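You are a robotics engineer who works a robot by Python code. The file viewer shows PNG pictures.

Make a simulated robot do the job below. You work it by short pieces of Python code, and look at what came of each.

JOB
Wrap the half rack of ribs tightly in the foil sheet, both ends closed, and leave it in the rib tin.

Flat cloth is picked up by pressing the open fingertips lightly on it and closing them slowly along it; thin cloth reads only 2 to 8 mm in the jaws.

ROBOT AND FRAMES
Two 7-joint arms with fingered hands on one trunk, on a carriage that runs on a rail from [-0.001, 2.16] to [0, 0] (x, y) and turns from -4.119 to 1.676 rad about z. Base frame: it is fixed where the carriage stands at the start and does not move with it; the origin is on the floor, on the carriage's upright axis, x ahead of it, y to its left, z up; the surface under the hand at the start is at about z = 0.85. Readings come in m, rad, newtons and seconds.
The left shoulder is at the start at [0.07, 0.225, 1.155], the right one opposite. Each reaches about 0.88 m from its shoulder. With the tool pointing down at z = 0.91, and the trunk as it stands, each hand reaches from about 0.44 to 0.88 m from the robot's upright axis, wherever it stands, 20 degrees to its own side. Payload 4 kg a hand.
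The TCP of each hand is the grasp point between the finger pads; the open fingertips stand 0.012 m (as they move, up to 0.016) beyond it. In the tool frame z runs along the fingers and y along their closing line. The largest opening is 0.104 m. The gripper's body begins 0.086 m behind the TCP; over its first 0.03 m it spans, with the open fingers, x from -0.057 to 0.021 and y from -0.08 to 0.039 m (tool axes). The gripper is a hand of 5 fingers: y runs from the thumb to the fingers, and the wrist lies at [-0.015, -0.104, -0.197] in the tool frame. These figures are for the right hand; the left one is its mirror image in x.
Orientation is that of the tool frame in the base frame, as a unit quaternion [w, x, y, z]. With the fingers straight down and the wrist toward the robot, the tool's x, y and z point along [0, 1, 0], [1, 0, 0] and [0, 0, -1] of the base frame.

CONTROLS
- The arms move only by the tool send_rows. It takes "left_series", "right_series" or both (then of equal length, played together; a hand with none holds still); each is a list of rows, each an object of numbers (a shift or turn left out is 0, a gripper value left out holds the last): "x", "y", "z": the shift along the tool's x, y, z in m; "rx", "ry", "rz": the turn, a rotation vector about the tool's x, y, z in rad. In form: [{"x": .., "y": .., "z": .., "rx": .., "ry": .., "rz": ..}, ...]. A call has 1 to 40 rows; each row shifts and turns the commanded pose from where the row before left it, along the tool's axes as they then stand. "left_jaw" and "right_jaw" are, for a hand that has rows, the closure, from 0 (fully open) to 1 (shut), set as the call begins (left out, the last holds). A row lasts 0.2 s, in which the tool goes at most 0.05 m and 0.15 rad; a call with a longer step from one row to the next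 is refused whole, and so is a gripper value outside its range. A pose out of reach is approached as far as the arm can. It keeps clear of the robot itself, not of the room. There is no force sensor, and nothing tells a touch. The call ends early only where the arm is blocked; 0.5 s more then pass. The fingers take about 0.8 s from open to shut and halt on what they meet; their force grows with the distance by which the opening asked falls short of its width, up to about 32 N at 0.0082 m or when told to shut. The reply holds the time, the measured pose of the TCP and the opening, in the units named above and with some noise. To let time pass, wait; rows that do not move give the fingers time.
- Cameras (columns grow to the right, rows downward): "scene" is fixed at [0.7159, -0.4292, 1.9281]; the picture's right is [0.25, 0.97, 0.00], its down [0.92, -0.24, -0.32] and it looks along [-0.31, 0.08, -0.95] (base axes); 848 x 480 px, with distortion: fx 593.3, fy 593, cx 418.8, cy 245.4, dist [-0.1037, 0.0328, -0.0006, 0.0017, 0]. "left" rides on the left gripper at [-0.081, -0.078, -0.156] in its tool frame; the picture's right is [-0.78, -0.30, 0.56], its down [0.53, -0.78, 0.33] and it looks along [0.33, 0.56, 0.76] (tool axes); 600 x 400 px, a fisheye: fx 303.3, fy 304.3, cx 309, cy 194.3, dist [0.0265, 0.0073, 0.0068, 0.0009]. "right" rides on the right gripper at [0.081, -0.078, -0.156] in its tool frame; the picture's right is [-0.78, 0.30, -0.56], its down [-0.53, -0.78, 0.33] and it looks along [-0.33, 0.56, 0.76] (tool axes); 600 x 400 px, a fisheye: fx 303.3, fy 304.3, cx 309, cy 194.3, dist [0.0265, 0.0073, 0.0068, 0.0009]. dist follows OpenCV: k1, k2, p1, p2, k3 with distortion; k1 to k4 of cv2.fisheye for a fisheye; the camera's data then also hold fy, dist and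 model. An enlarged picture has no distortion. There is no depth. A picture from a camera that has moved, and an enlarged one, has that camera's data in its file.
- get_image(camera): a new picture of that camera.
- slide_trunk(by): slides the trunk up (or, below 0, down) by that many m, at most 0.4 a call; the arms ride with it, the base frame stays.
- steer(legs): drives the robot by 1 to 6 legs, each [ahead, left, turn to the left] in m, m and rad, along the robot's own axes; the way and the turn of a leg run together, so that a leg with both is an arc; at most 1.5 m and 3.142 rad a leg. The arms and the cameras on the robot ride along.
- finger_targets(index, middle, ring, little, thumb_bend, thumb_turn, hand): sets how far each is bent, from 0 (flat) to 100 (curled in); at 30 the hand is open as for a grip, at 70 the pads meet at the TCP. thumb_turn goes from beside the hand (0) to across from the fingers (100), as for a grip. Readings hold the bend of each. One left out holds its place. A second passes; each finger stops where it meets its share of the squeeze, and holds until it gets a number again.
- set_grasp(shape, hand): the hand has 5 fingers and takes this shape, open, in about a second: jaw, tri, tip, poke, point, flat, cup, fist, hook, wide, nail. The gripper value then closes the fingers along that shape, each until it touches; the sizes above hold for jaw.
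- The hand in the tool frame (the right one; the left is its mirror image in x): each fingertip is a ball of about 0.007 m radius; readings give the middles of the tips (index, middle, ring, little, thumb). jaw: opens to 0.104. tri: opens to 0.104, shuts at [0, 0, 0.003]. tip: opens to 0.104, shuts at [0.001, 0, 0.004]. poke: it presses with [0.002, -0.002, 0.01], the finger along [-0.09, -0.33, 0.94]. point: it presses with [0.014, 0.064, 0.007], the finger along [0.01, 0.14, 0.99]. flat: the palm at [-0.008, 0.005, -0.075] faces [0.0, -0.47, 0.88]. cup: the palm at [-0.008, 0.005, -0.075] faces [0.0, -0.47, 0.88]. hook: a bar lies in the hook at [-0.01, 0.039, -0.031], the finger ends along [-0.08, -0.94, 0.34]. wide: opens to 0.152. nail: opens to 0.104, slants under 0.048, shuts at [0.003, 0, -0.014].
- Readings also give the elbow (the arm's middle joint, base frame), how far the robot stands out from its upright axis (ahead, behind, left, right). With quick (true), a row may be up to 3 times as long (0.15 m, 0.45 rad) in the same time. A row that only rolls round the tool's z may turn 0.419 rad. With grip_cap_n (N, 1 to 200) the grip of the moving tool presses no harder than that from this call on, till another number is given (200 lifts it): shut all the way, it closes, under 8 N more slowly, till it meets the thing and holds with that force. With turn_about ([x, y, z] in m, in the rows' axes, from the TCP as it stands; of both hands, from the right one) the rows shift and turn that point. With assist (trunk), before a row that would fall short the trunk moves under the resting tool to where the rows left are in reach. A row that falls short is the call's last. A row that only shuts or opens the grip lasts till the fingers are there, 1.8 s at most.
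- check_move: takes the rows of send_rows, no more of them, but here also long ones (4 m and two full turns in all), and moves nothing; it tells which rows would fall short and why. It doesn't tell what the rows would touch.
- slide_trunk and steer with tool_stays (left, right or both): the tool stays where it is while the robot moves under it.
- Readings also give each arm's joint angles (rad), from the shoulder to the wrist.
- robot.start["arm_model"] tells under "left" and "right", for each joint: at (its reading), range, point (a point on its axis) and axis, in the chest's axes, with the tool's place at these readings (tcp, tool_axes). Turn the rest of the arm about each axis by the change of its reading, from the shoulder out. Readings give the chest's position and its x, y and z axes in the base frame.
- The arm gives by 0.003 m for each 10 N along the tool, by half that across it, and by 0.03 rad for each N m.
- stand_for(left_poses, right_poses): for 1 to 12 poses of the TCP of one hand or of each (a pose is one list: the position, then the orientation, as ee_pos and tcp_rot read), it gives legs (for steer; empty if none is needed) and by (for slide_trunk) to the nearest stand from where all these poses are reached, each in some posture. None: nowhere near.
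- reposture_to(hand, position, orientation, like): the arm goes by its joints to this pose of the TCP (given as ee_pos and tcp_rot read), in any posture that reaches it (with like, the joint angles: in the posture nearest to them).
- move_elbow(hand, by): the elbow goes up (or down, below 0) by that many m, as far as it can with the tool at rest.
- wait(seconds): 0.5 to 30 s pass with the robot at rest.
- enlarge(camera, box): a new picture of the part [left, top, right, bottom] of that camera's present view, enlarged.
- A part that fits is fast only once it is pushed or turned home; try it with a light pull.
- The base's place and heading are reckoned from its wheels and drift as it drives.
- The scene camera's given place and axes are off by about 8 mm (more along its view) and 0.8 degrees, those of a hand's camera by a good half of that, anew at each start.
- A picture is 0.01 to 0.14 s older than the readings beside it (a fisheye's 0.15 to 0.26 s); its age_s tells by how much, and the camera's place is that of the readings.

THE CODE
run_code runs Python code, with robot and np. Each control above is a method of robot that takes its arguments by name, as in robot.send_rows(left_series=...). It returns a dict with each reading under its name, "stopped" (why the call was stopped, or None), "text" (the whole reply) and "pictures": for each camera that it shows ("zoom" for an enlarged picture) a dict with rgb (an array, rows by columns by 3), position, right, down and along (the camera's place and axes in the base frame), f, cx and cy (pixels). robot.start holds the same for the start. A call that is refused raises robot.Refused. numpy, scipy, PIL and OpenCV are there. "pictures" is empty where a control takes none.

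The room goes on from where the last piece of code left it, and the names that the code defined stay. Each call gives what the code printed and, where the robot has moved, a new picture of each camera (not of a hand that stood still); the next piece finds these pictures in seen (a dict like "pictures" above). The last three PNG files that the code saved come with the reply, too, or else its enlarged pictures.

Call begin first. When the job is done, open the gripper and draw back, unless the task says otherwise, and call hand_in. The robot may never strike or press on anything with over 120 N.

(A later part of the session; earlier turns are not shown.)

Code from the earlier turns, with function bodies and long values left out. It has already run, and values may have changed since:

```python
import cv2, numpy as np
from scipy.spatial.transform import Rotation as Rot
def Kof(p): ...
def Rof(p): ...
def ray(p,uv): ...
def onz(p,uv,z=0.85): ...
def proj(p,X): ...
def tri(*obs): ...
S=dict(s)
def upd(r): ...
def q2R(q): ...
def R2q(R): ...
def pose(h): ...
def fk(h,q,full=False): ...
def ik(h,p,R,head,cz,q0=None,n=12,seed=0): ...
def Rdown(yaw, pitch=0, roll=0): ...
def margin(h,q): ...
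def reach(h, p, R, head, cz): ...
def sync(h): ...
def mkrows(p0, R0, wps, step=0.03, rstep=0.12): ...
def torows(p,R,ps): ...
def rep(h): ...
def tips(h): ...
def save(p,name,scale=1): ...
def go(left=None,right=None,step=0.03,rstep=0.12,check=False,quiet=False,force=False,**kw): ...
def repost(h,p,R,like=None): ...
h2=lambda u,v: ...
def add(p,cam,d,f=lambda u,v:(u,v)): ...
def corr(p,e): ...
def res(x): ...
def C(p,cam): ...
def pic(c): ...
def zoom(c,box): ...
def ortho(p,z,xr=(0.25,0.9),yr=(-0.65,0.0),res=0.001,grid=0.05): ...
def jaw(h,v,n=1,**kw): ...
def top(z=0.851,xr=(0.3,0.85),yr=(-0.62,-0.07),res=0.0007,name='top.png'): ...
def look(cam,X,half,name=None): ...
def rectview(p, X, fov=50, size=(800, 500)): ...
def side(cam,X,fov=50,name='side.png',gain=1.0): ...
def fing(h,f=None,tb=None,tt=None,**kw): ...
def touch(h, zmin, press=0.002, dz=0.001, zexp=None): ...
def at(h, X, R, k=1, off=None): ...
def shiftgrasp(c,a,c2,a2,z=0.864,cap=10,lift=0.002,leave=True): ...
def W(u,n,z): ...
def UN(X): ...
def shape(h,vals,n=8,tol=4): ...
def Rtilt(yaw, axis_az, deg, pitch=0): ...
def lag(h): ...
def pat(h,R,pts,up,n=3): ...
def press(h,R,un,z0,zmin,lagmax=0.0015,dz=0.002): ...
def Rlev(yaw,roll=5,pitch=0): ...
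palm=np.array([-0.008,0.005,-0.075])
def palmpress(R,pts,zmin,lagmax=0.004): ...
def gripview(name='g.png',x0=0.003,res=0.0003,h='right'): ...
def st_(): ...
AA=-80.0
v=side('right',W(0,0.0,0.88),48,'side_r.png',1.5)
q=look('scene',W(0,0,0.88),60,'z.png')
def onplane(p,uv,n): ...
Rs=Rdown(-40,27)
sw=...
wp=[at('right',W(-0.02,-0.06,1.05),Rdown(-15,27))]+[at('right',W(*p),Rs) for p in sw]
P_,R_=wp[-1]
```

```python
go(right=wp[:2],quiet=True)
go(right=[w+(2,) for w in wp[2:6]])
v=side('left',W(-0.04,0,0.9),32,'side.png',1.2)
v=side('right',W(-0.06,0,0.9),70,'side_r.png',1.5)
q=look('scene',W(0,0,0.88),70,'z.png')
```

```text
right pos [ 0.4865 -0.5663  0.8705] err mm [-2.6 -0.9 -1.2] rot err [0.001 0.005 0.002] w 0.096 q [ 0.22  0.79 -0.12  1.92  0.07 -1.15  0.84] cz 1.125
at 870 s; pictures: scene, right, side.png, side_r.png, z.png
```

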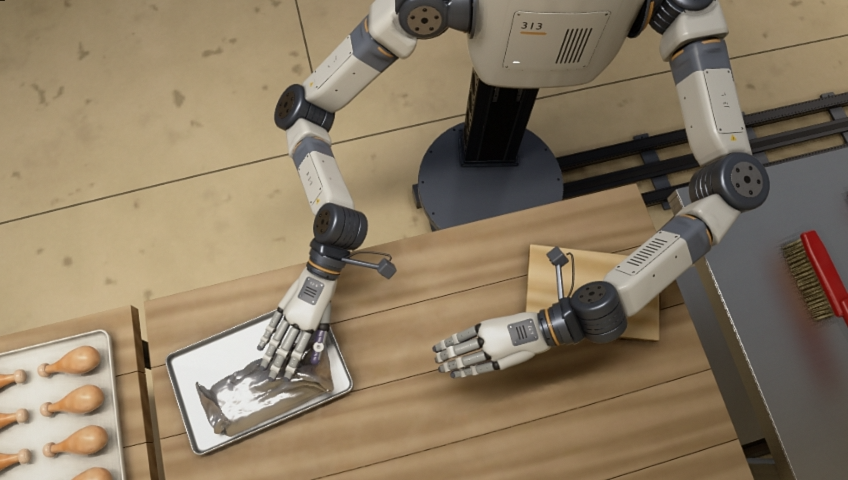

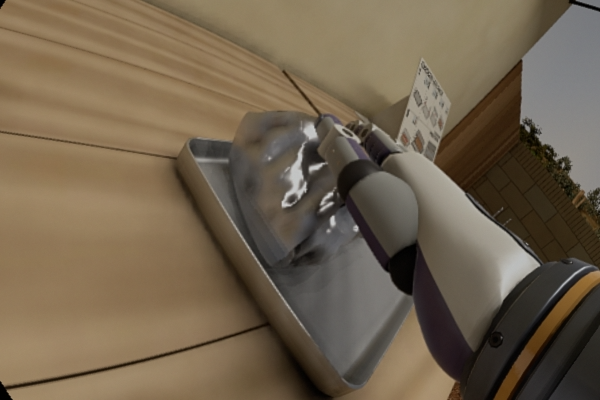

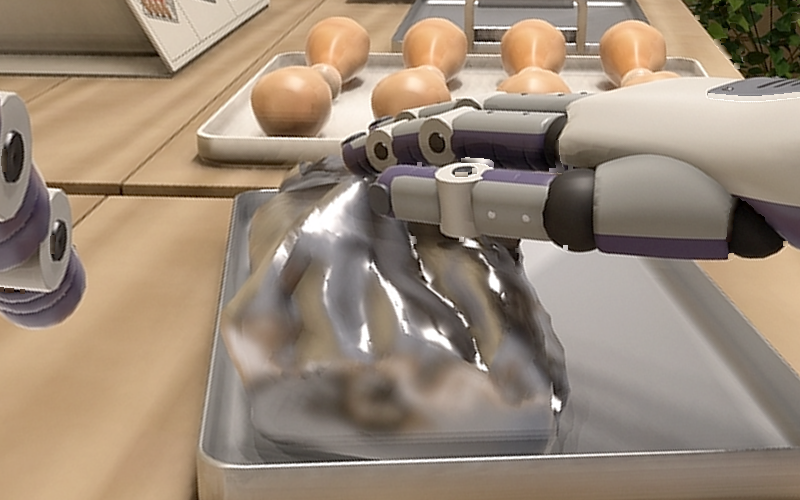

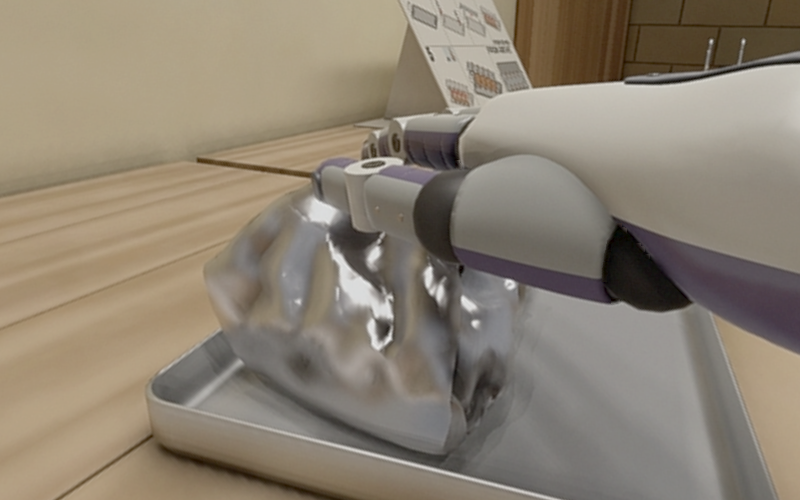

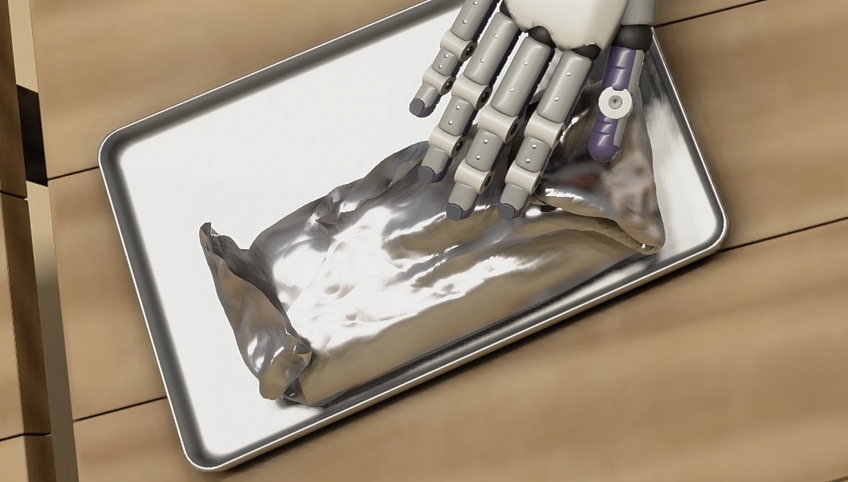

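```python
print(S['right_elbow'])
go(right=[at('right',W(-0.013,0.008,0.906),Rs)+(2,),at('right',W(-0.012,0.008,0.899),Rs)+(2,)],quiet=True)
print(lag('right'),np.round([UN(t) for t in tips('right')],3).tolist(),S['right_elbow'])
go(right=[at('right',W(-0.012,0.008,0.94),Rs)+(2,),at('right',W(0.0,-0.04,0.98),Rs),at('right',W(0.11,-0.10,0.98),Rdown(-10,27))],quiet=True)
rep('right')
v=side('left',W(-0.0,0,0.885),32,'side.png',1.2)
v=side('right',W(0,0,0.88),55,'side_r.png',1.5)
q=look('scene',W(0,0,0.88),60,'z.png')
```

```text
[0.0339, -0.4836, 0.8947]
[-1.4 -1.3  0.8] [[-0.035, 0.017, 0.899], [-0.011, 0.007, 0.9], [-0.004, -0.015, 0.899], [-0.01, -0.049, 0.897], [-0.088, 0.009, 0.9]] [0.0318, -0.4769, 0.8818]
right pos [ 0.3854 -0.7548  0.9156] err mm [-1.   0.2  1.9] rot err [-0.     0.007  0.008] w 0.096 q [-0.21  1.26  0.38  1.34  1.83 -0.66 -0.68] cz 1.1251
at 878 s; pictures: scene, right, side.png, side_r.png, z.png
```

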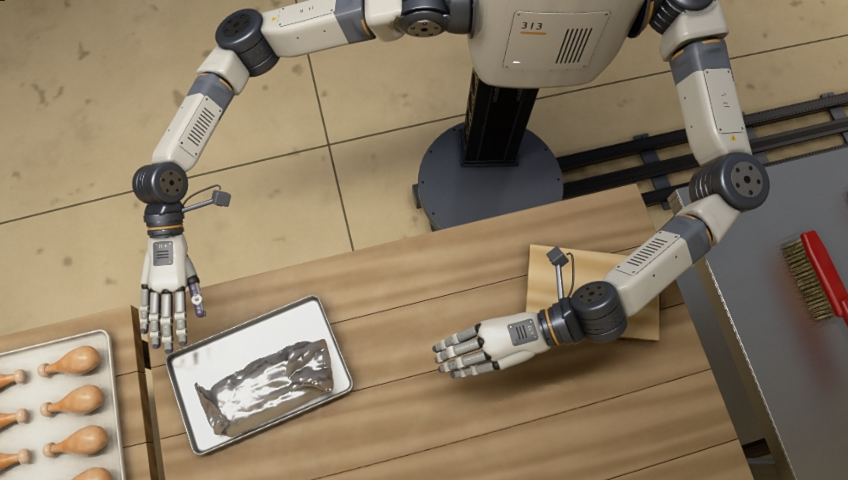

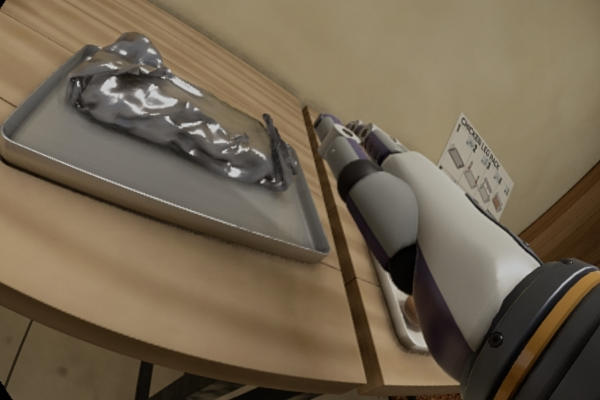

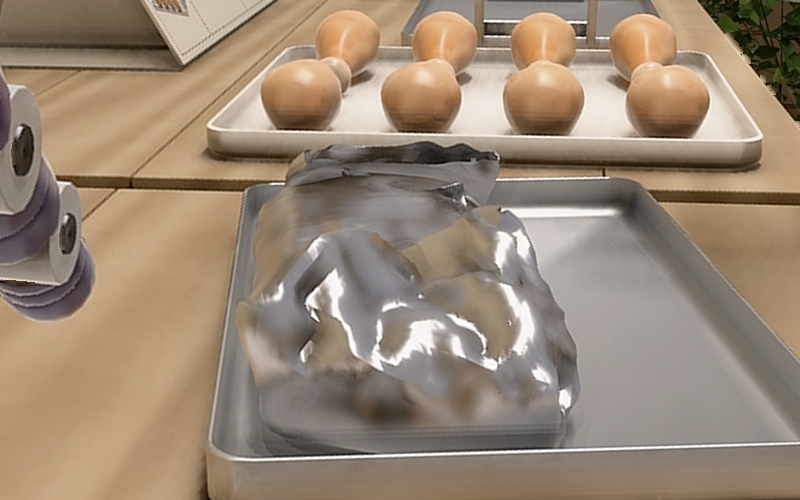

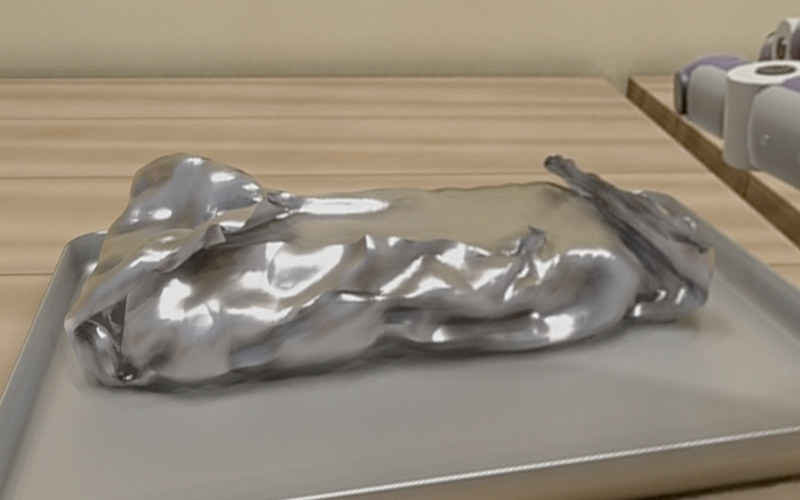

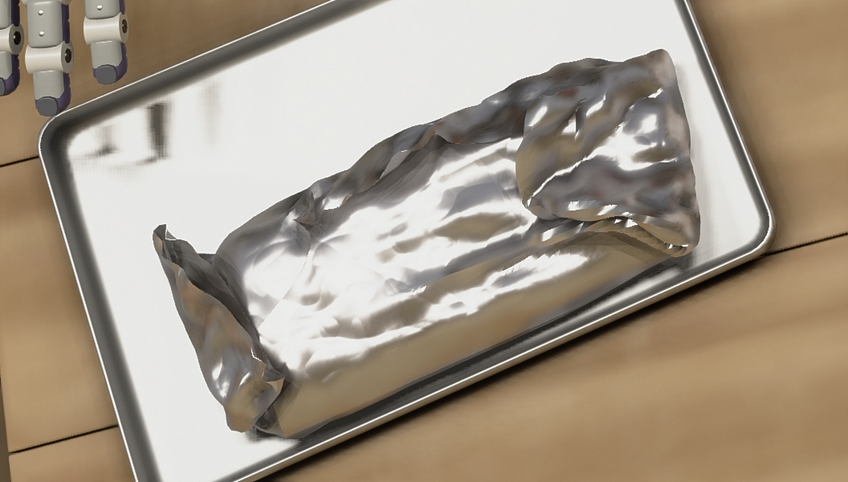

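```python
Rs=Rdown(-5,27)
def fpat(R,u,n,z,up=0.93,du=0,dn=0):
    go(right=[at('right',W(u-du,n-dn,up),R),at('right',W(u-du*0.3,n-dn*0.3,z+0.008),R)+(2,),at('right',W(u,n,z),R)+(2,)],quiet=True)
    print('pat',(u,n,z),'lag',lag('right'),np.round([UN(t) for t in tips('right')],3).tolist())
    go(right=[at('right',W(u,n,up),R)+(1,)],quiet=True)
go(right=[at('right',W(-0.062,0.035,0.97),Rs)],quiet=True)
fpat(Rs,-0.062,0.038,0.897,0.94,du=0.006,dn=-0.005)
go(right=[at('right',W(0.0,-0.04,0.98),Rs),at('right',W(0.11,-0.10,0.98),Rdown(-10,27))],quiet=True)
v=side('left',W(-0.0,0,0.885),32,'side.png',1.2)
v=side('right',W(0,0,0.88),55,'side_r.png',1.5)
q=look('scene',W(0,0,0.88),60,'z.png')
```

```text
pat (-0.062, 0.038, 0.897) lag [-2.2 -0.9  0.4] [[-0.087, 0.032, 0.897], [-0.062, 0.036, 0.897], [-0.044, 0.022, 0.897], [-0.03, -0.009, 0.896], [-0.127, -0.006, 0.898]]
at 888 s; pictures: scene, side.png, side_r.png, z.png
```

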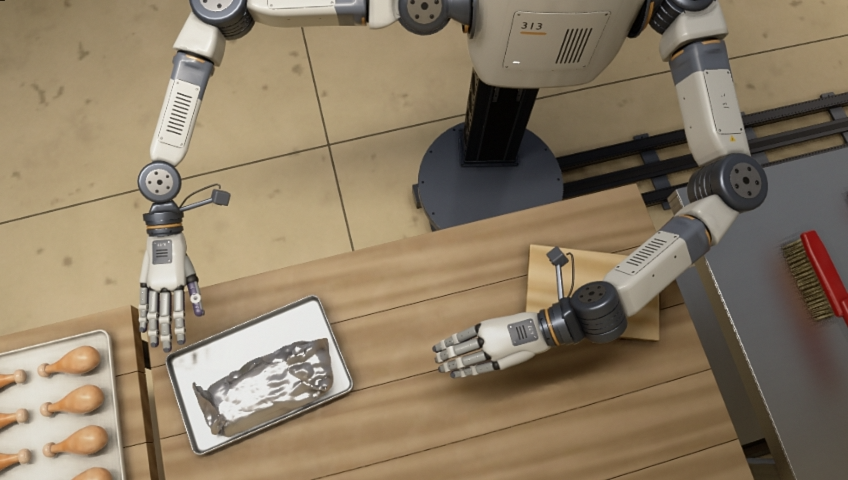

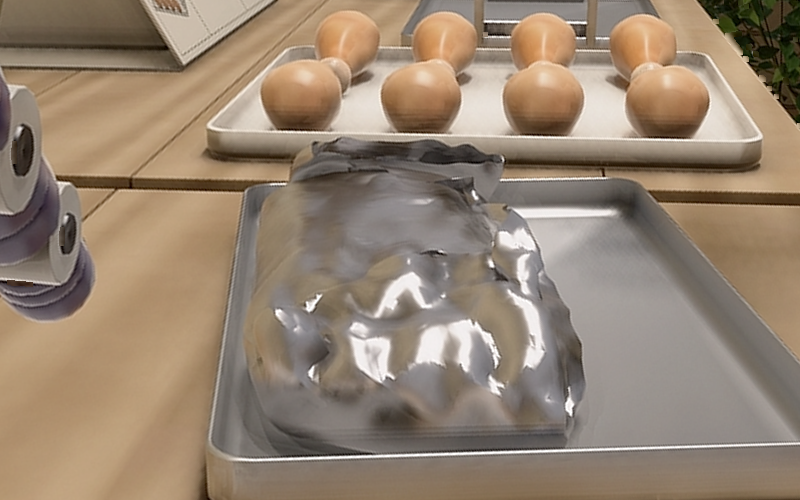

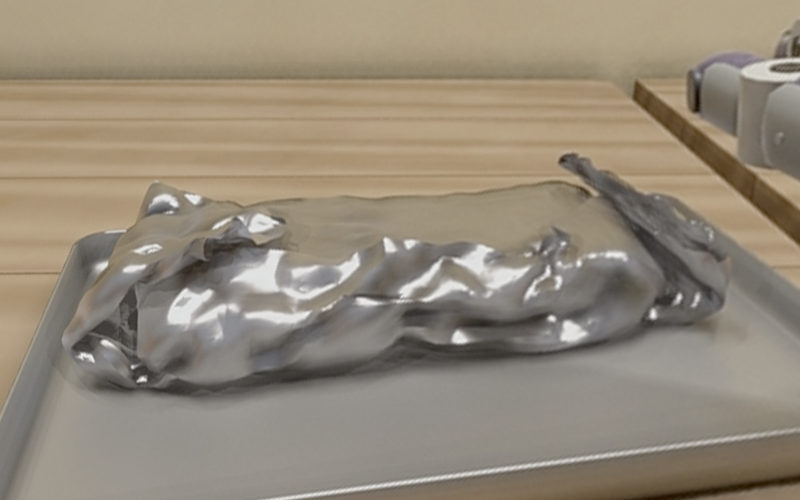

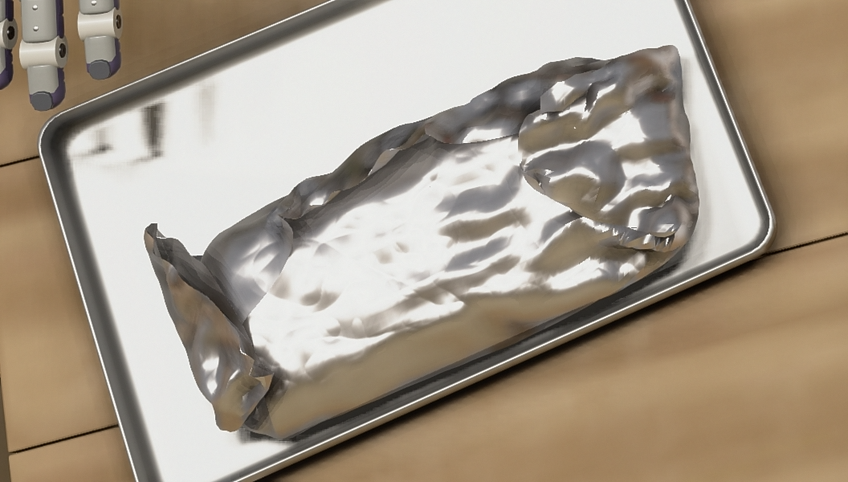

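```python
for nm,a,b in [('far tip',(568,160),(272,377)),('far -n',(727,262),(152,227)),('near hump',(155,183),(672,240))]:
    X,e=tri((v,a),(q,b)); print(nm,np.round(UN(X),3),e)
for uv in [(152,227),(228,428),(200,260),(250,330),(275,435),(185,340),(240,350)]:
    print(uv,[np.round(UN(onz(q,uv,z)),3)[:2].tolist() for z in (0.87,0.89)])
go(right=[(np.array([0.45,-0.68,1.0]),Rdown(-30,10))],quiet=True)
shape('right',[45,45,45,45,20,0])
Rp=Rdown(-55,0,6)
print([np.round(Rp@np.array(t),3).tolist() for t in S['right_fingertips']])
c=go(right=[at('right',W(*p),Rp) for p in [(0.133,-0.035,0.96),(0.133,-0.035,0.887),(0.075,-0.025,0.895),(0.075,-0.025,0.93),(0.125,0.02,0.93),(0.125,0.02,0.887),(0.07,0.02,0.895)]],check=True)
```

```text
far tip [0.082 0.03  0.903] [0.003, 0.003]
far -n [ 0.112 -0.056  0.89 ] [0.0015, 0.0015]
near hump [-0.1    0.048  0.9  ] [0.0002, 0.0002]
(152, 227) [[0.117, -0.06], [0.111, -0.055]]
(228, 428) [[0.112, 0.038], [0.107, 0.041]]
(200, 260) [[0.102, -0.037], [0.096, -0.032]]
(250, 330) [[0.09, 0.002], [0.085, 0.006]]
(275, 435) [[0.094, 0.049], [0.089, 0.052]]
(185, 340) [[0.118, -0.006], [0.112, -0.002]]
(240, 350) [[0.097, 0.008], [0.092, 0.012]]
right 2 [45.0, 45.0, 45.0, 45.0, 24.0, 1.0] [[0.0058, 0.0393, 0.004], [-0.0112, 0.0396, 0.004], [-0.0271, 0.04, -0.0006], [-0.0476, 0.0404, -0.0121], [0.1074, -0.0362, -0.0839]]
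[[0.028, -0.029, -0.003], [0.014, -0.039, -0.005], [0.001, -0.048, -0.002], [-0.017, -0.061, 0.007], [0.06, 0.086, 0.095]]
every row is in reach
right fingertips at the last pose, as now bent (base frame): [[0.592, -0.71, 0.896], [0.579, -0.721, 0.894], [0.565, -0.731, 0.896], [0.548, -0.744, 0.906], [0.625, -0.596, 0.994]]
at 894 s; pictures: scene, right
```

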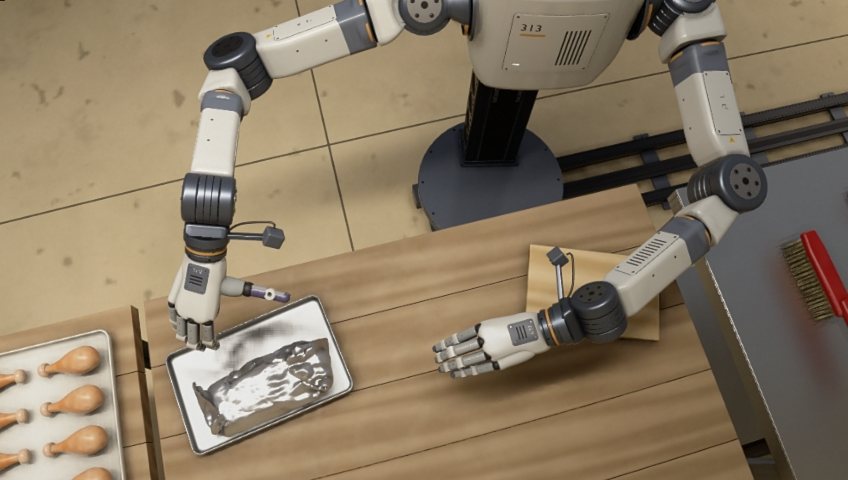

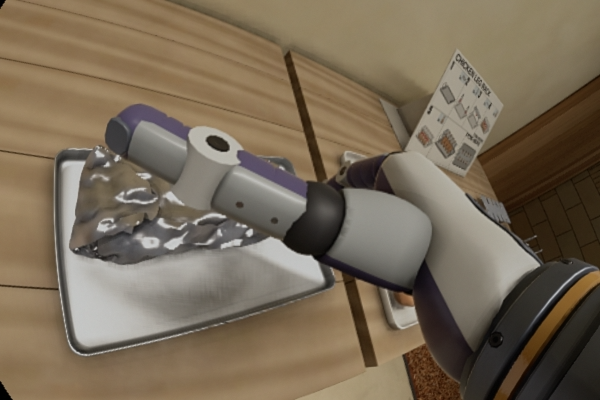

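```python
go(right=[at('right',W(0.133,-0.033,0.96),Rp)],quiet=True)
pat('right',Rp,[(0.133,-0.033,0.91),(0.133,-0.033,0.885),(0.117,-0.033,0.886),(0.101,-0.031,0.892),(0.086,-0.029,0.896),(0.078,-0.028,0.892)],(0.078,-0.028,0.93),n=2)
pat('right',Rp,[(0.127,0.02,0.93),(0.127,0.02,0.887),(0.112,0.02,0.889),(0.096,0.02,0.896),(0.08,0.02,0.899),(0.072,0.02,0.894)],(0.072,0.02,0.94),n=2)
go(right=[(np.array([0.42,-0.66,1.0]),Rdown(-30,10))],quiet=True)
shape('right',[30,30,30,30,20,100])
go(right=[(np.array([0.37,-0.76,0.96]),Rdown(-10,20))],quiet=True)
v=side('left',W(-0.0,0,0.885),32,'side.png',1.2)
v=side('right',W(0,0,0.88),50,'side_r.png',1.5)
q=look('scene',W(0,0,0.88),60,'z.png')
```

```text
pat (0.078, -0.028, 0.892) lag [-1.  -2.8  2.7] tips [[0.074, -0.014, 0.896], [0.081, -0.029, 0.895], [0.088, -0.044, 0.898]]
pat (0.072, 0.02, 0.894) lag [-0.5 -0.2  2.2] tips [[0.066, 0.036, 0.898], [0.072, 0.02, 0.896], [0.079, 0.005, 0.899]]
right 3 [31.0, 30.0, 30.0, 31.0, 16.0, 97.0] [[0.006, 0.0571, 0.0036], [-0.0106, 0.0591, 0.0032], [-0.0273, 0.0587, -0.0008], [-0.0469, 0.0557, -0.0176], [-0.0005, -0.0678, -0.0025]]
at 914 s; pictures: scene, right, side.png, side_r.png, z.png
```

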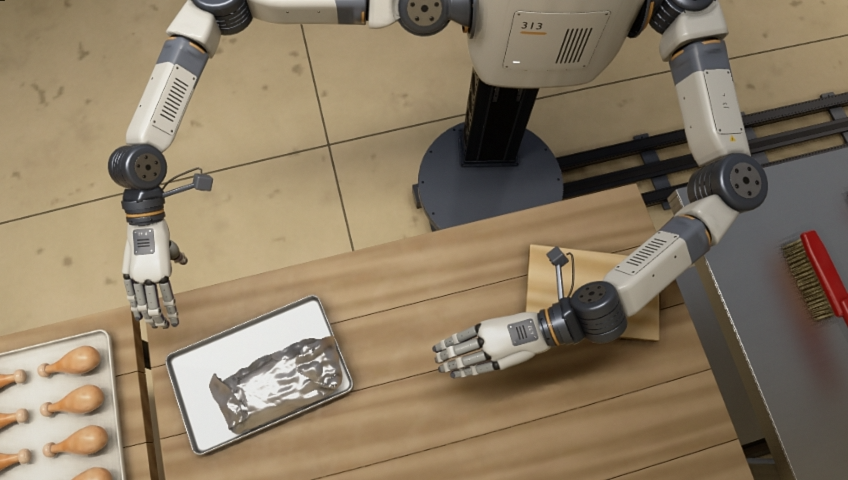

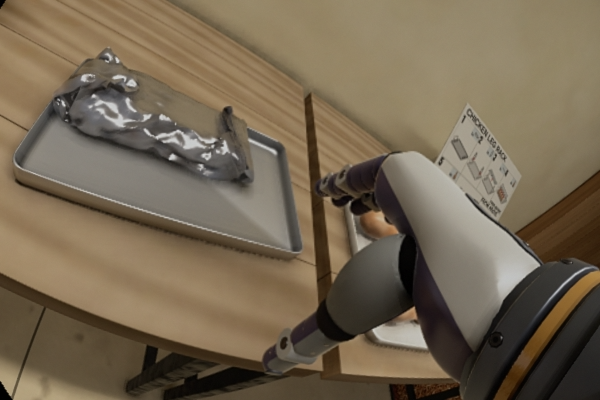

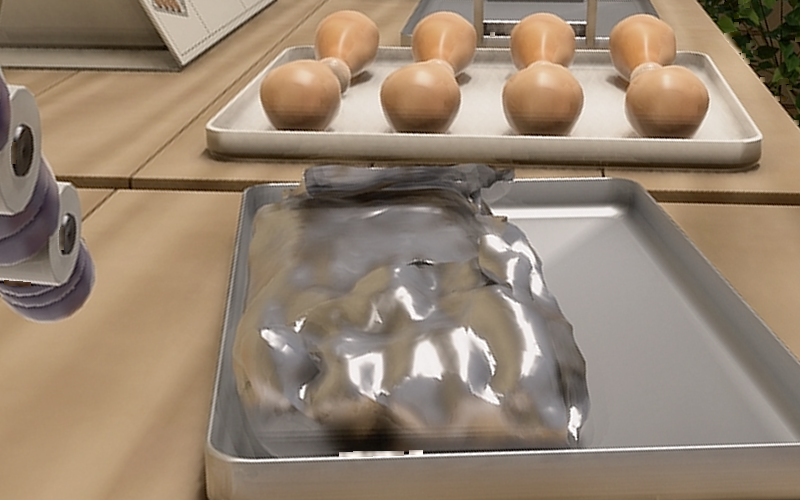

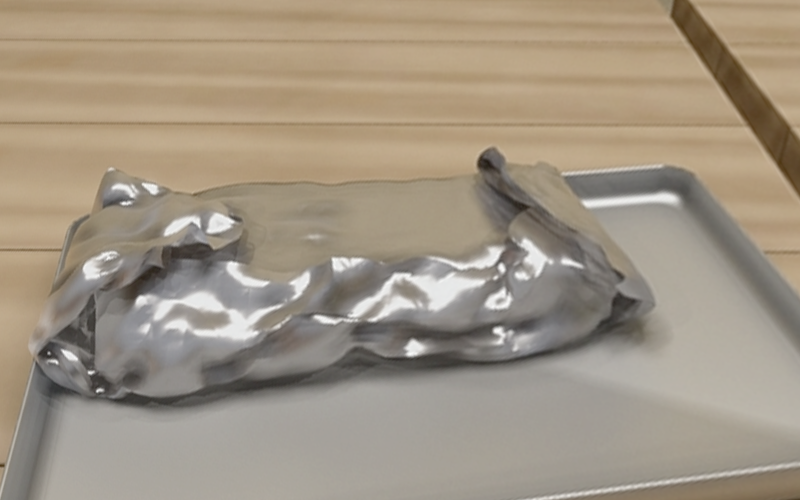

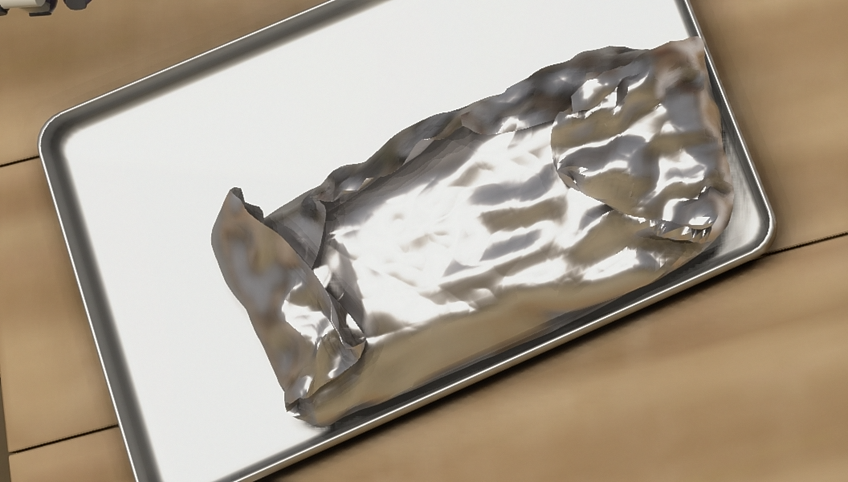

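```python
for uv in [(235,188),(212,235),(290,410),(325,425),(365,342),(270,215),(360,165),(460,110),(560,62),(620,45),(700,38),(730,200),(700,255),(500,355),(553,130)]:
    print(uv,[np.round(UN(onz(q,uv,z)),3)[:2].tolist() for z in (0.87,0.89)])
print('rim',[np.round(UN(onz(q,uv,0.875)),3)[:2].tolist() for uv in [(705,50),(760,200),(720,268),(400,400),(40,150),(200,75)]])
go(right=[(np.array([0.42,-0.66,0.99]),Rdown(5,10))],quiet=True)
shape('right',[32,32,34,36,20,0])
Rq=Rdown(AA+90,12,5)
print([np.round(Rq@np.array(t),3).tolist() for t in S['right_fingertips']])
c=go(right=[at('right',W(*p),Rq) for p in [(0.04,-0.08,0.95),(0.04,-0.08,0.863),(0.04,-0.045,0.863),(0.04,-0.08,0.863),(-0.095,-0.08,0.863),(-0.095,-0.045,0.863)]],check=True)
```

```text
(235, 188) [[0.077, -0.061], [0.072, -0.056]]
(212, 235) [[0.093, -0.045], [0.088, -0.041]]
(290, 410) [[0.085, 0.042], [0.08, 0.045]]
(325, 425) [[0.073, 0.055], [0.068, 0.057]]
(365, 342) [[0.045, 0.028], [0.041, 0.032]]
(270, 215) [[0.066, -0.043], [0.061, -0.038]]
(360, 165) [[0.022, -0.047], [0.017, -0.043]]
(460, 110) [[-0.029, -0.052], [-0.032, -0.047]]
(560, 62) [[-0.079, -0.054], [-0.081, -0.049]]
(620, 45) [[-0.108, -0.05], [-0.109, -0.045]]
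(700, 38) [[-0.143, -0.037], [-0.144, -0.033]]
(730, 200) [[-0.128, 0.038], [-0.129, 0.041]]
(700, 255) [[-0.106, 0.055], [-0.108, 0.058]]
(500, 355) [[-0.008, 0.059], [-0.012, 0.061]]
(553, 130) [[-0.065, -0.026], [-0.068, -0.021]]
rim [[-0.143, -0.03], [-0.141, 0.044], [-0.113, 0.065], [0.038, 0.059], [0.152, -0.113], [0.075, -0.116]]
right 3 [34.0, 32.0, 34.0, 37.0, 27.0, 1.0] [[0.0054, 0.051, 0.0047], [-0.0119, 0.0557, 0.0039], [-0.0262, 0.0542, 0.0007], [-0.0474, 0.0487, -0.0156], [0.1084, -0.0356, -0.0839]]
[[0.049, 0.015, 0.006], [0.057, -0.002, 0.007], [0.057, -0.016, 0.008], [0.053, -0.04, 0.021], [-0.071, 0.09, 0.084]]
every row is in reach
right fingertips at the last pose, as now bent (base frame): [[0.479, -0.554, 0.861], [0.486, -0.569, 0.862], [0.486, -0.585, 0.864], [0.483, -0.607, 0.876], [0.358, -0.479, 0.939]]
at 921 s; pictures: scene, right
```

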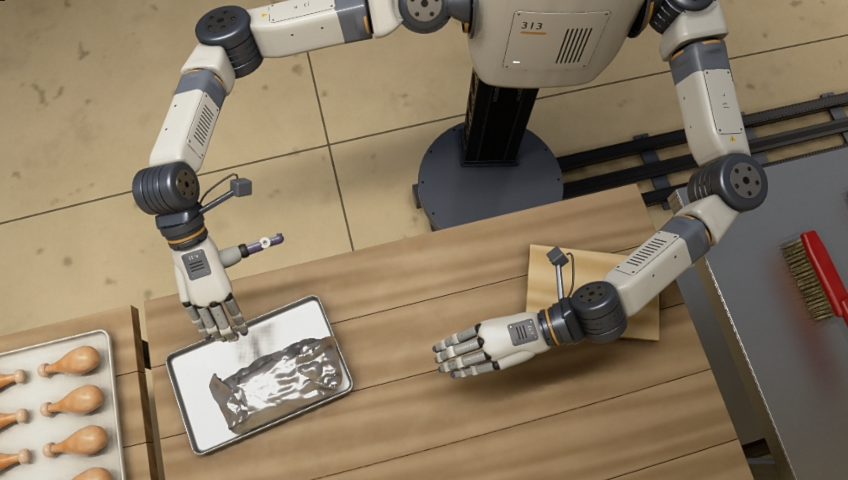

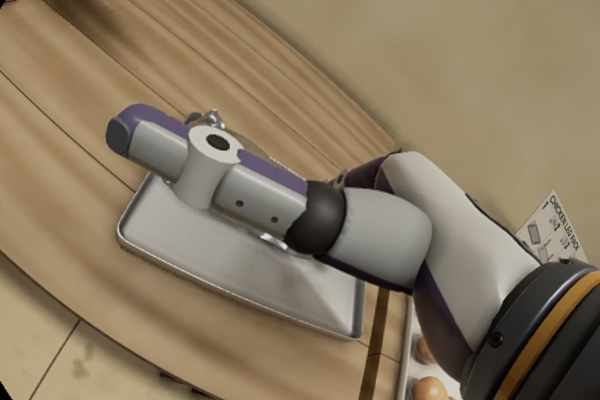

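```python
go(right=[at('right',W(0.03,-0.078,0.94),Rq),at('right',W(0.03,-0.078,0.866),Rq)+(4,)],quiet=True)
for u_ in (0.03,-0.015,-0.06,-0.098):
    go(right=[at('right',W(u_,-0.076,0.866),Rq)+(2,),at('right',W(u_,-0.052,0.866),Rq)+(2,),at('right',W(u_,-0.044,0.866),Rq)+(2,)],quiet=True)
    print(u_,lag('right'),np.round([UN(t) for t in tips('right')[:3]],3).tolist(),S['right_bend'])
    go(right=[at('right',W(u_,-0.076,0.867),Rq)+(2,)],quiet=True)
go(right=[at('right',W(-0.098,-0.08,0.95),Rq),(np.array([0.39,-0.68,0.99]),Rdown(-5,15))],quiet=True)
shape('right',[30,30,30,30,20,100])
go(right=[(np.array([0.37,-0.76,0.96]),Rdown(-10,20))],quiet=True)
v=side('left',W(-0.0,0,0.885),32,'side.png',1.2)
v=side('right',W(-0.02,0,0.88),50,'side_r.png',1.5)
q=look('scene',W(-0.01,0,0.88),62,'z.png')
```

```text
0.03 [-1.   0.7 -1.6] [[0.012, -0.047, 0.865], [0.027, -0.045, 0.864], [0.043, -0.047, 0.866]] [33.0, 33.0, 34.0, 37.0, 24.0, 2.0]
-0.015 [ 0.  -1.5 -0. ] [[-0.03, -0.047, 0.867], [-0.014, -0.045, 0.866], [0.002, -0.047, 0.868]] [33.0, 33.0, 34.0, 37.0, 24.0, 2.0]
-0.06 [-0.2 -0.3 -1.6] [[-0.077, -0.046, 0.866], [-0.06, -0.044, 0.864], [-0.045, -0.046, 0.866]] [33.0, 32.0, 34.0, 37.0, 24.0, 2.0]
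-0.098 [-2.1 -0.6  0.6] [[-0.115, -0.048, 0.869], [-0.098, -0.046, 0.867], [-0.083, -0.048, 0.869]] [33.0, 32.0, 34.0, 37.0, 24.0, 2.0]
right 3 [31.0, 30.0, 30.0, 34.0, 12.0, 97.0] [[0.0064, 0.0578, 0.0026], [-0.0114, 0.0587, 0.0043], [-0.0272, 0.0592, 0.0002], [-0.0458, 0.0527, -0.0166], [0.001, -0.0672, -0.0021]]
at 945 s; pictures: scene, right, side.png, side_r.png, z.png
```

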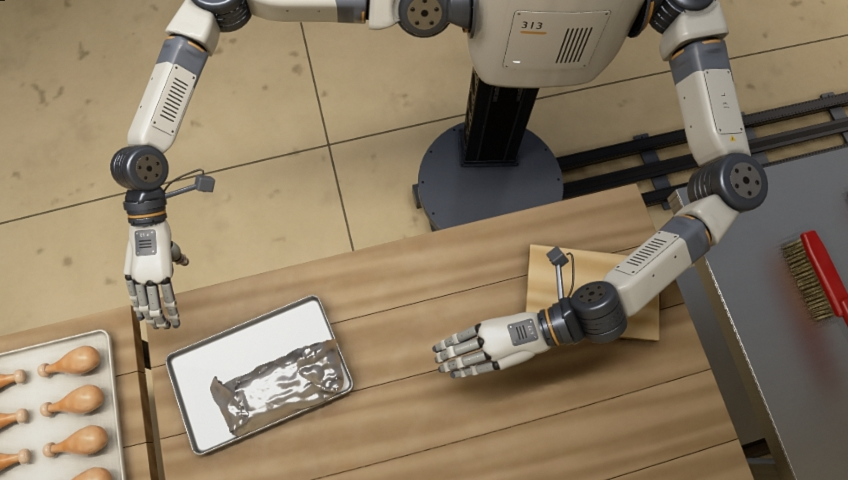

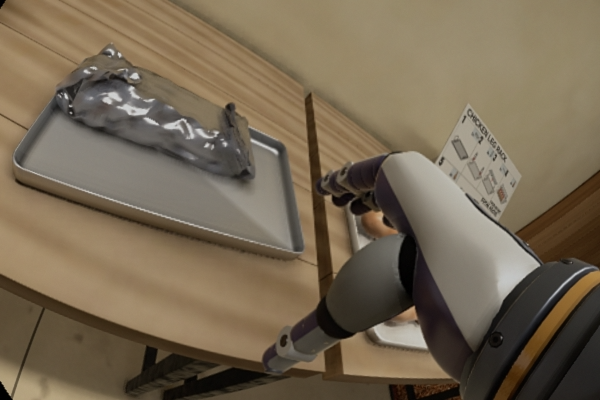

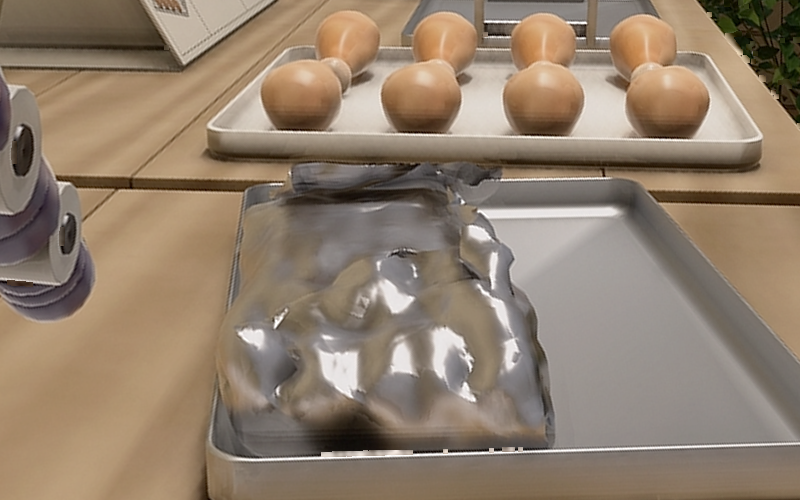

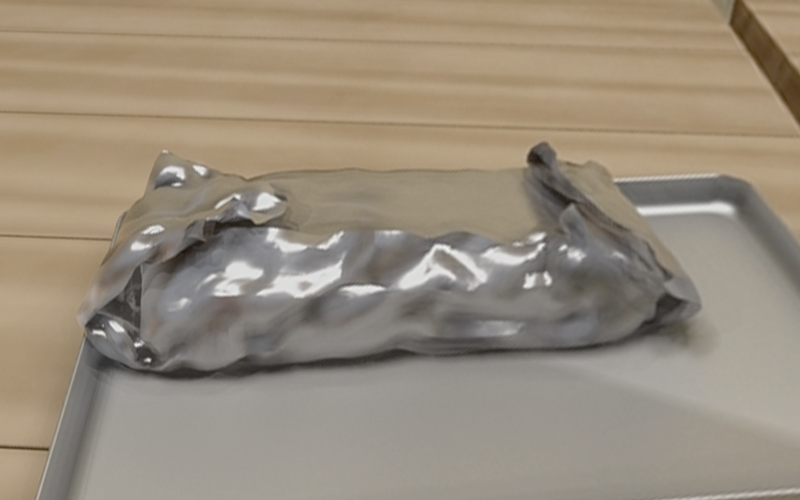

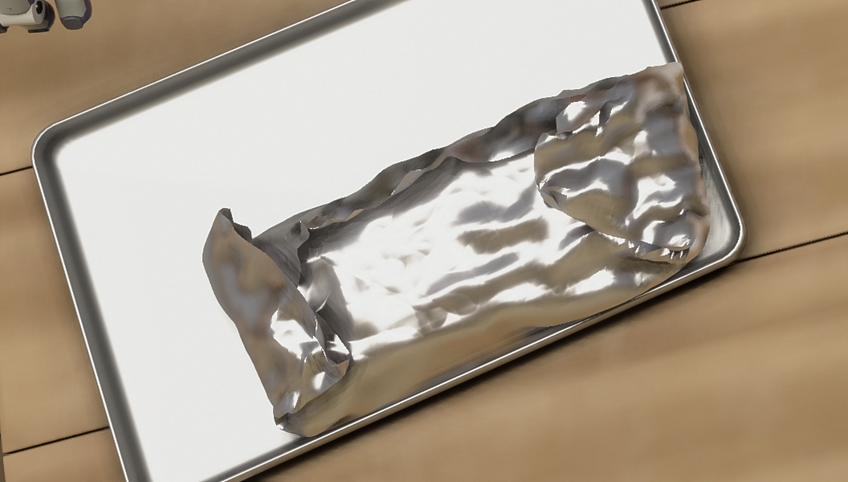

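```python
go(right=[(np.array([0.42,-0.62,1.0]),Rdown(-25,12))],quiet=True)
shape('right',[32,32,34,36,20,0])
pts=[(-0.166,-0.005,0.96),(-0.166,-0.005,0.886),(-0.128,-0.005,0.886),(-0.118,-0.005,0.880),(-0.088,-0.008,0.878),(-0.105,-0.008,0.88),(-0.105,-0.008,0.95)]
for yw in (-75,-65):
    Re=Rdown(yw,12,5); wp=[at('right',W(*p),Re) for p in pts]
    c=go(right=wp,check=True)
    P_,R_=wp[1]; print('wrist',np.round(P_+R_@np.array([-0.015,-0.104,-0.197]),3),'cam',np.round(P_+R_@np.array([0.081,-0.078,-0.156]),3),'thumb',np.round(P_+R_@np.array(S['right_fingertips'][4]),3))
```

```text
right 2 [32.0, 32.0, 34.0, 36.0, 23.0, 3.0] [[0.0056, 0.0556, 0.0039], [-0.011, 0.0569, 0.0047], [-0.0268, 0.0545, 0.0], [-0.0478, 0.0499, -0.0162], [0.1079, -0.0363, -0.0838]]
right hand would fall short: row 1, 2, 3, 4, 5, 6, 7, 8 (row 1: joint 2 at its end (1 is at the shoulder); short by 0.022 m and 0.087 rad; another posture of the arm reaches the last pose; with assist the robot looks for a place from which the rows are in reach)
right fingertips at the last pose, as now bent (base frame): [[0.537, -0.548, 0.951], [0.521, -0.554, 0.95], [0.504, -0.554, 0.952], [0.481, -0.554, 0.965], [0.599, -0.417, 1.026]]
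wrist [ 0.442 -0.306  1.049] cam [ 0.546 -0.311  1.022] thumb [ 0.592 -0.356  0.963]
right hand would fall short: row 1, 2, 3, 4, 5, 6, 7 (row 1: joint 2 at its end (1 is at the shoulder); short by 0.024 m and 0.087 rad; another posture of the arm reaches the last pose; with assist the robot looks for a place from which the rows are in reach)
right fingertips at the last pose, as now bent (base frame): [[0.535, -0.545, 0.951], [0.521, -0.554, 0.95], [0.504, -0.557, 0.952], [0.481, -0.561, 0.965], [0.574, -0.405, 1.026]]
wrist [ 0.411 -0.321  1.049] cam [ 0.514 -0.308  1.022] thumb [ 0.567 -0.344  0.963]
at 952 s; pictures: scene, right
```

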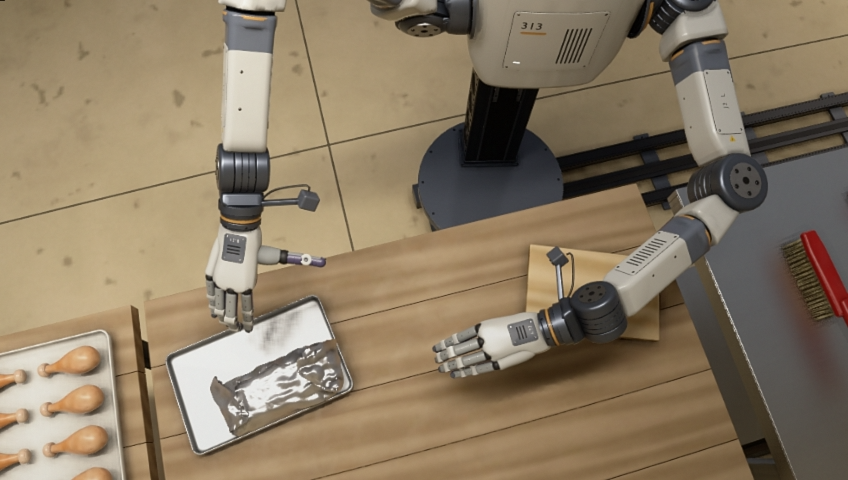

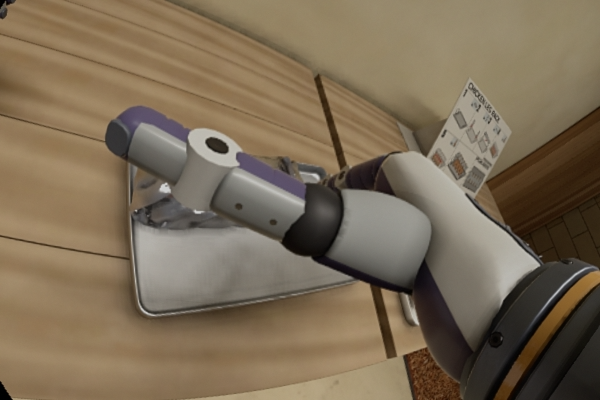

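```python
rep('right'); print(S['right_elbow'])
go(left=[(np.array([0.66,-0.08,0.97]),Rdown(-90,25))])
r=upd(robot.move_elbow(hand='right',by=-0.12)); print(r['stopped']); sync('right'); rep('right'); print(S['right_elbow'])
for yw in (-75,-65):
    Re=Rdown(yw,12,5); wp=[at('right',W(*p),Re) for p in pts]
    c=go(right=wp,check=True)
```

```text
right pos [ 0.4198 -0.6212  1.0009] err mm [-0.2 -1.2  0.9] rot err [-0.003  0.006  0.003] w 0.1482 q [-0.31  2.53 -0.43  1.84  2.07  0.05  0.5 ] cz 1.1253
[0.0719, -0.4535, 1.3809]
left pos [ 0.6569 -0.0801  0.9693] err mm [-3.1 -0.1 -0.7] rot err [-0.008 -0.005  0.005] w 0.0967 q [ 1.35  0.6  -1.23  1.23  2.17 -0.96 -1.  ] cz 1.1245
None
right pos [ 0.4198 -0.6212  1.0009] err mm [0. 0. 0.] rot err [0. 0. 0.] w 0.1482 q [-0.31  2.53 -0.42  1.84  2.11  0.04  0.46] cz 1.1245
[0.0681, -0.4545, 1.379]
right hand would fall short: row 1, 2, 3, 4, 5, 6, 7, 8 (row 1: joint 2 at its end (1 is at the shoulder); short by 0.022 m and 0.087 rad; another posture of the arm reaches the last pose; with assist the robot looks for a place from which the rows are in reach)
right fingertips at the last pose, as now bent (base frame): [[0.537, -0.547, 0.951], [0.521, -0.552, 0.95], [0.504, -0.553, 0.951], [0.481, -0.552, 0.964], [0.599, -0.416, 1.026]]
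right hand would fall short: row 1, 2, 3, 4, 5, 6, 7 (row 1: joint 2 at its end (1 is at the shoulder); short by 0.024 m and 0.087 rad; another posture of the arm reaches the last pose; with assist the robot looks for a place from which the rows are in reach)
right fingertips at the last pose, as now bent (base frame): [[0.536, -0.544, 0.951], [0.521, -0.553, 0.95], [0.505, -0.556, 0.952], [0.482, -0.56, 0.965], [0.574, -0.405, 1.026]]
at 958 s; pictures: scene, left
```

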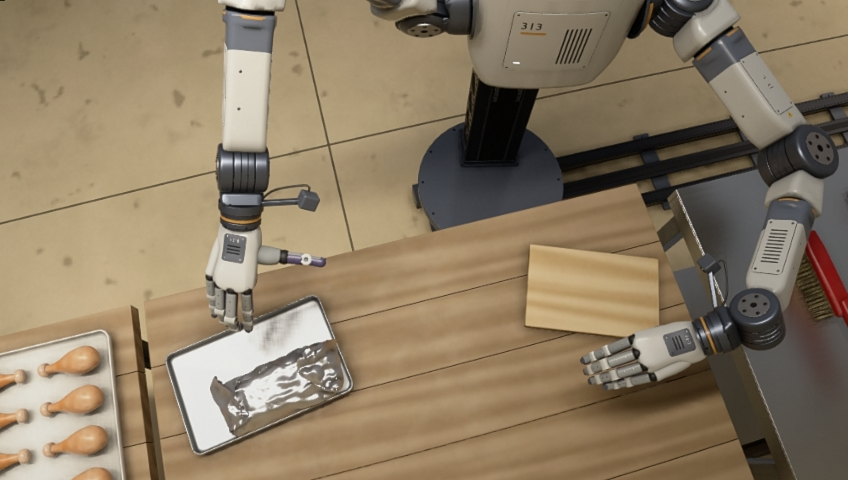

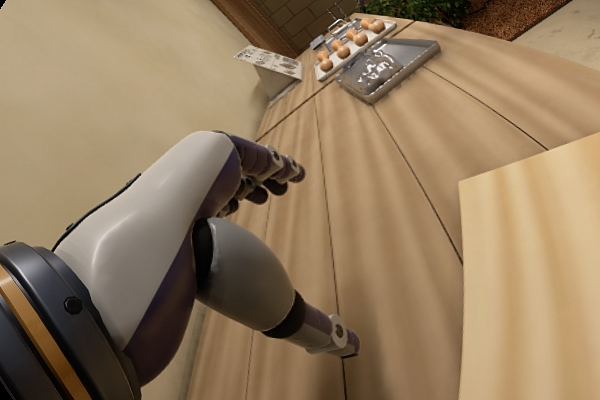

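```python
r=upd(robot.slide_trunk(by=0.07)); sync('left'); sync('right'); rep('right')
def quat(R):
    x,y,z,w=Rot.from_matrix(R).as_quat(); return [float(w),float(x),float(y),float(z)]
Re=Rdown(-65,12,5)
r=upd(robot.reposture_to(hand='right',position=[0.49,-0.46,1.05],orientation=quat(Re),like=[0.6,0.7,-0.6,1.7,0.6,-1.0,0.8])); print(r['stopped']); sync('right'); rep('right'); print(S['right_elbow'])
for yw in (-75,-65):
    Re=Rdown(yw,12,5); wp=[at('right',W(*p),Re) for p in pts]
    c=go(right=wp,check=True)
```

```text
right pos [ 0.4192 -0.6193  1.0687] err mm [0. 0. 0.] rot err [0. 0. 0.] w 0.1482 q [-0.32  2.53 -0.43  1.84  2.12  0.06  0.45] cz 1.1963
None
right pos [ 0.4902 -0.4596  1.0509] err mm [0. 0. 0.] rot err [0. 0. 0.] w 0.1482 q [ 1.34  0.97 -1.2   1.97  0.63 -1.87  1.66] cz 1.1923
[0.1561, -0.5438, 1.1491]
every row is in reach
right fingertips at the last pose, as now bent (base frame): [[0.537, -0.548, 0.951], [0.521, -0.554, 0.95], [0.505, -0.555, 0.952], [0.482, -0.554, 0.965], [0.6, -0.418, 1.026]]
every row is in reach
right fingertips at the last pose, as now bent (base frame): [[0.536, -0.546, 0.951], [0.521, -0.554, 0.95], [0.505, -0.558, 0.952], [0.483, -0.56, 0.965], [0.575, -0.406, 1.026]]
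at 966 s; pictures: scene, right, left
```

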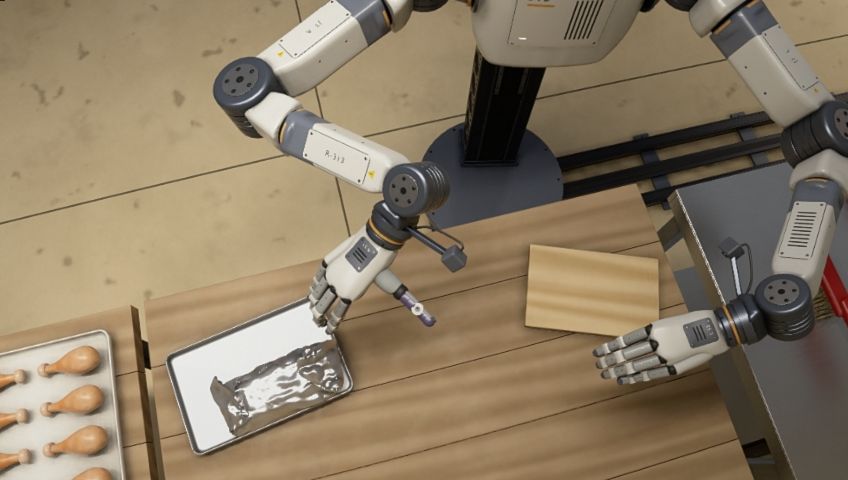

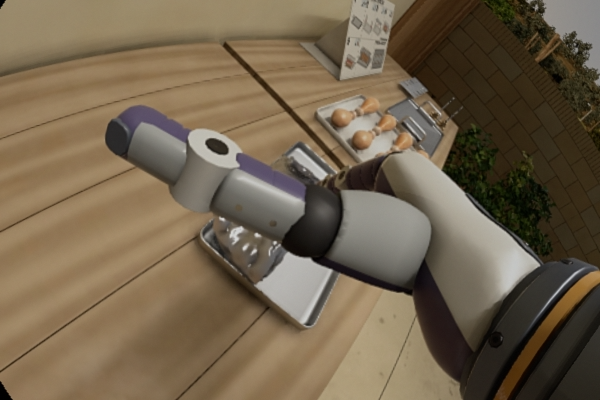

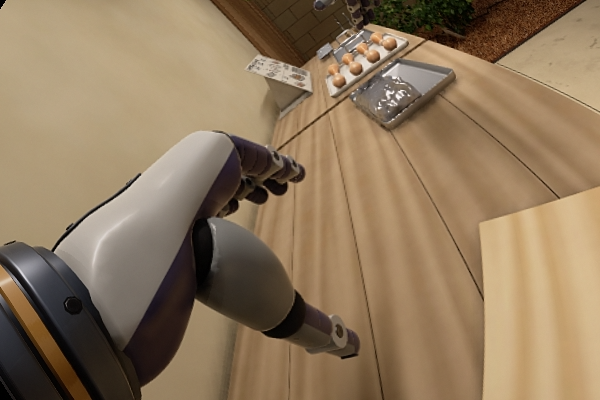

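```python
Re=Rdown(-75,12,5)
go(right=[at('right',W(-0.168,-0.005,0.96),Re),at('right',W(-0.168,-0.005,0.887),Re)+(5,)],quiet=True)
print(lag('right'),np.round([UN(t) for t in tips('right')[:4]],3).tolist())
go(right=[at('right',W(-0.128,-0.005,0.887),Re)+(4,),at('right',W(-0.118,-0.005,0.881),Re)+(2,),at('right',W(-0.092,-0.008,0.878),Re)+(4,)],quiet=True)
print(lag('right'),np.round([UN(t) for t in tips('right')[:4]],3).tolist(),S['right_bend'])
go(right=[at('right',W(-0.11,-0.008,0.881),Re)+(2,),at('right',W(-0.12,-0.008,0.93),Re)+(2,),at('right',W(-0.19,-0.03,0.95),Re)],quiet=True)
q=look('scene',W(-0.0,-0.02,0.88),70,'z.png')
```

```text
[-1.2 -0.1 -1.4] [[-0.171, 0.01, 0.887], [-0.168, -0.006, 0.886], [-0.17, -0.023, 0.888], [-0.176, -0.045, 0.902]]
[-0.8  0.2 -0.9] [[-0.096, 0.009, 0.879], [-0.093, -0.009, 0.878], [-0.094, -0.025, 0.88], [-0.1, -0.047, 0.893]] [32.0, 32.0, 34.0, 36.0, 22.0, 3.0]
at 974 s; pictures: scene, right, z.png
```

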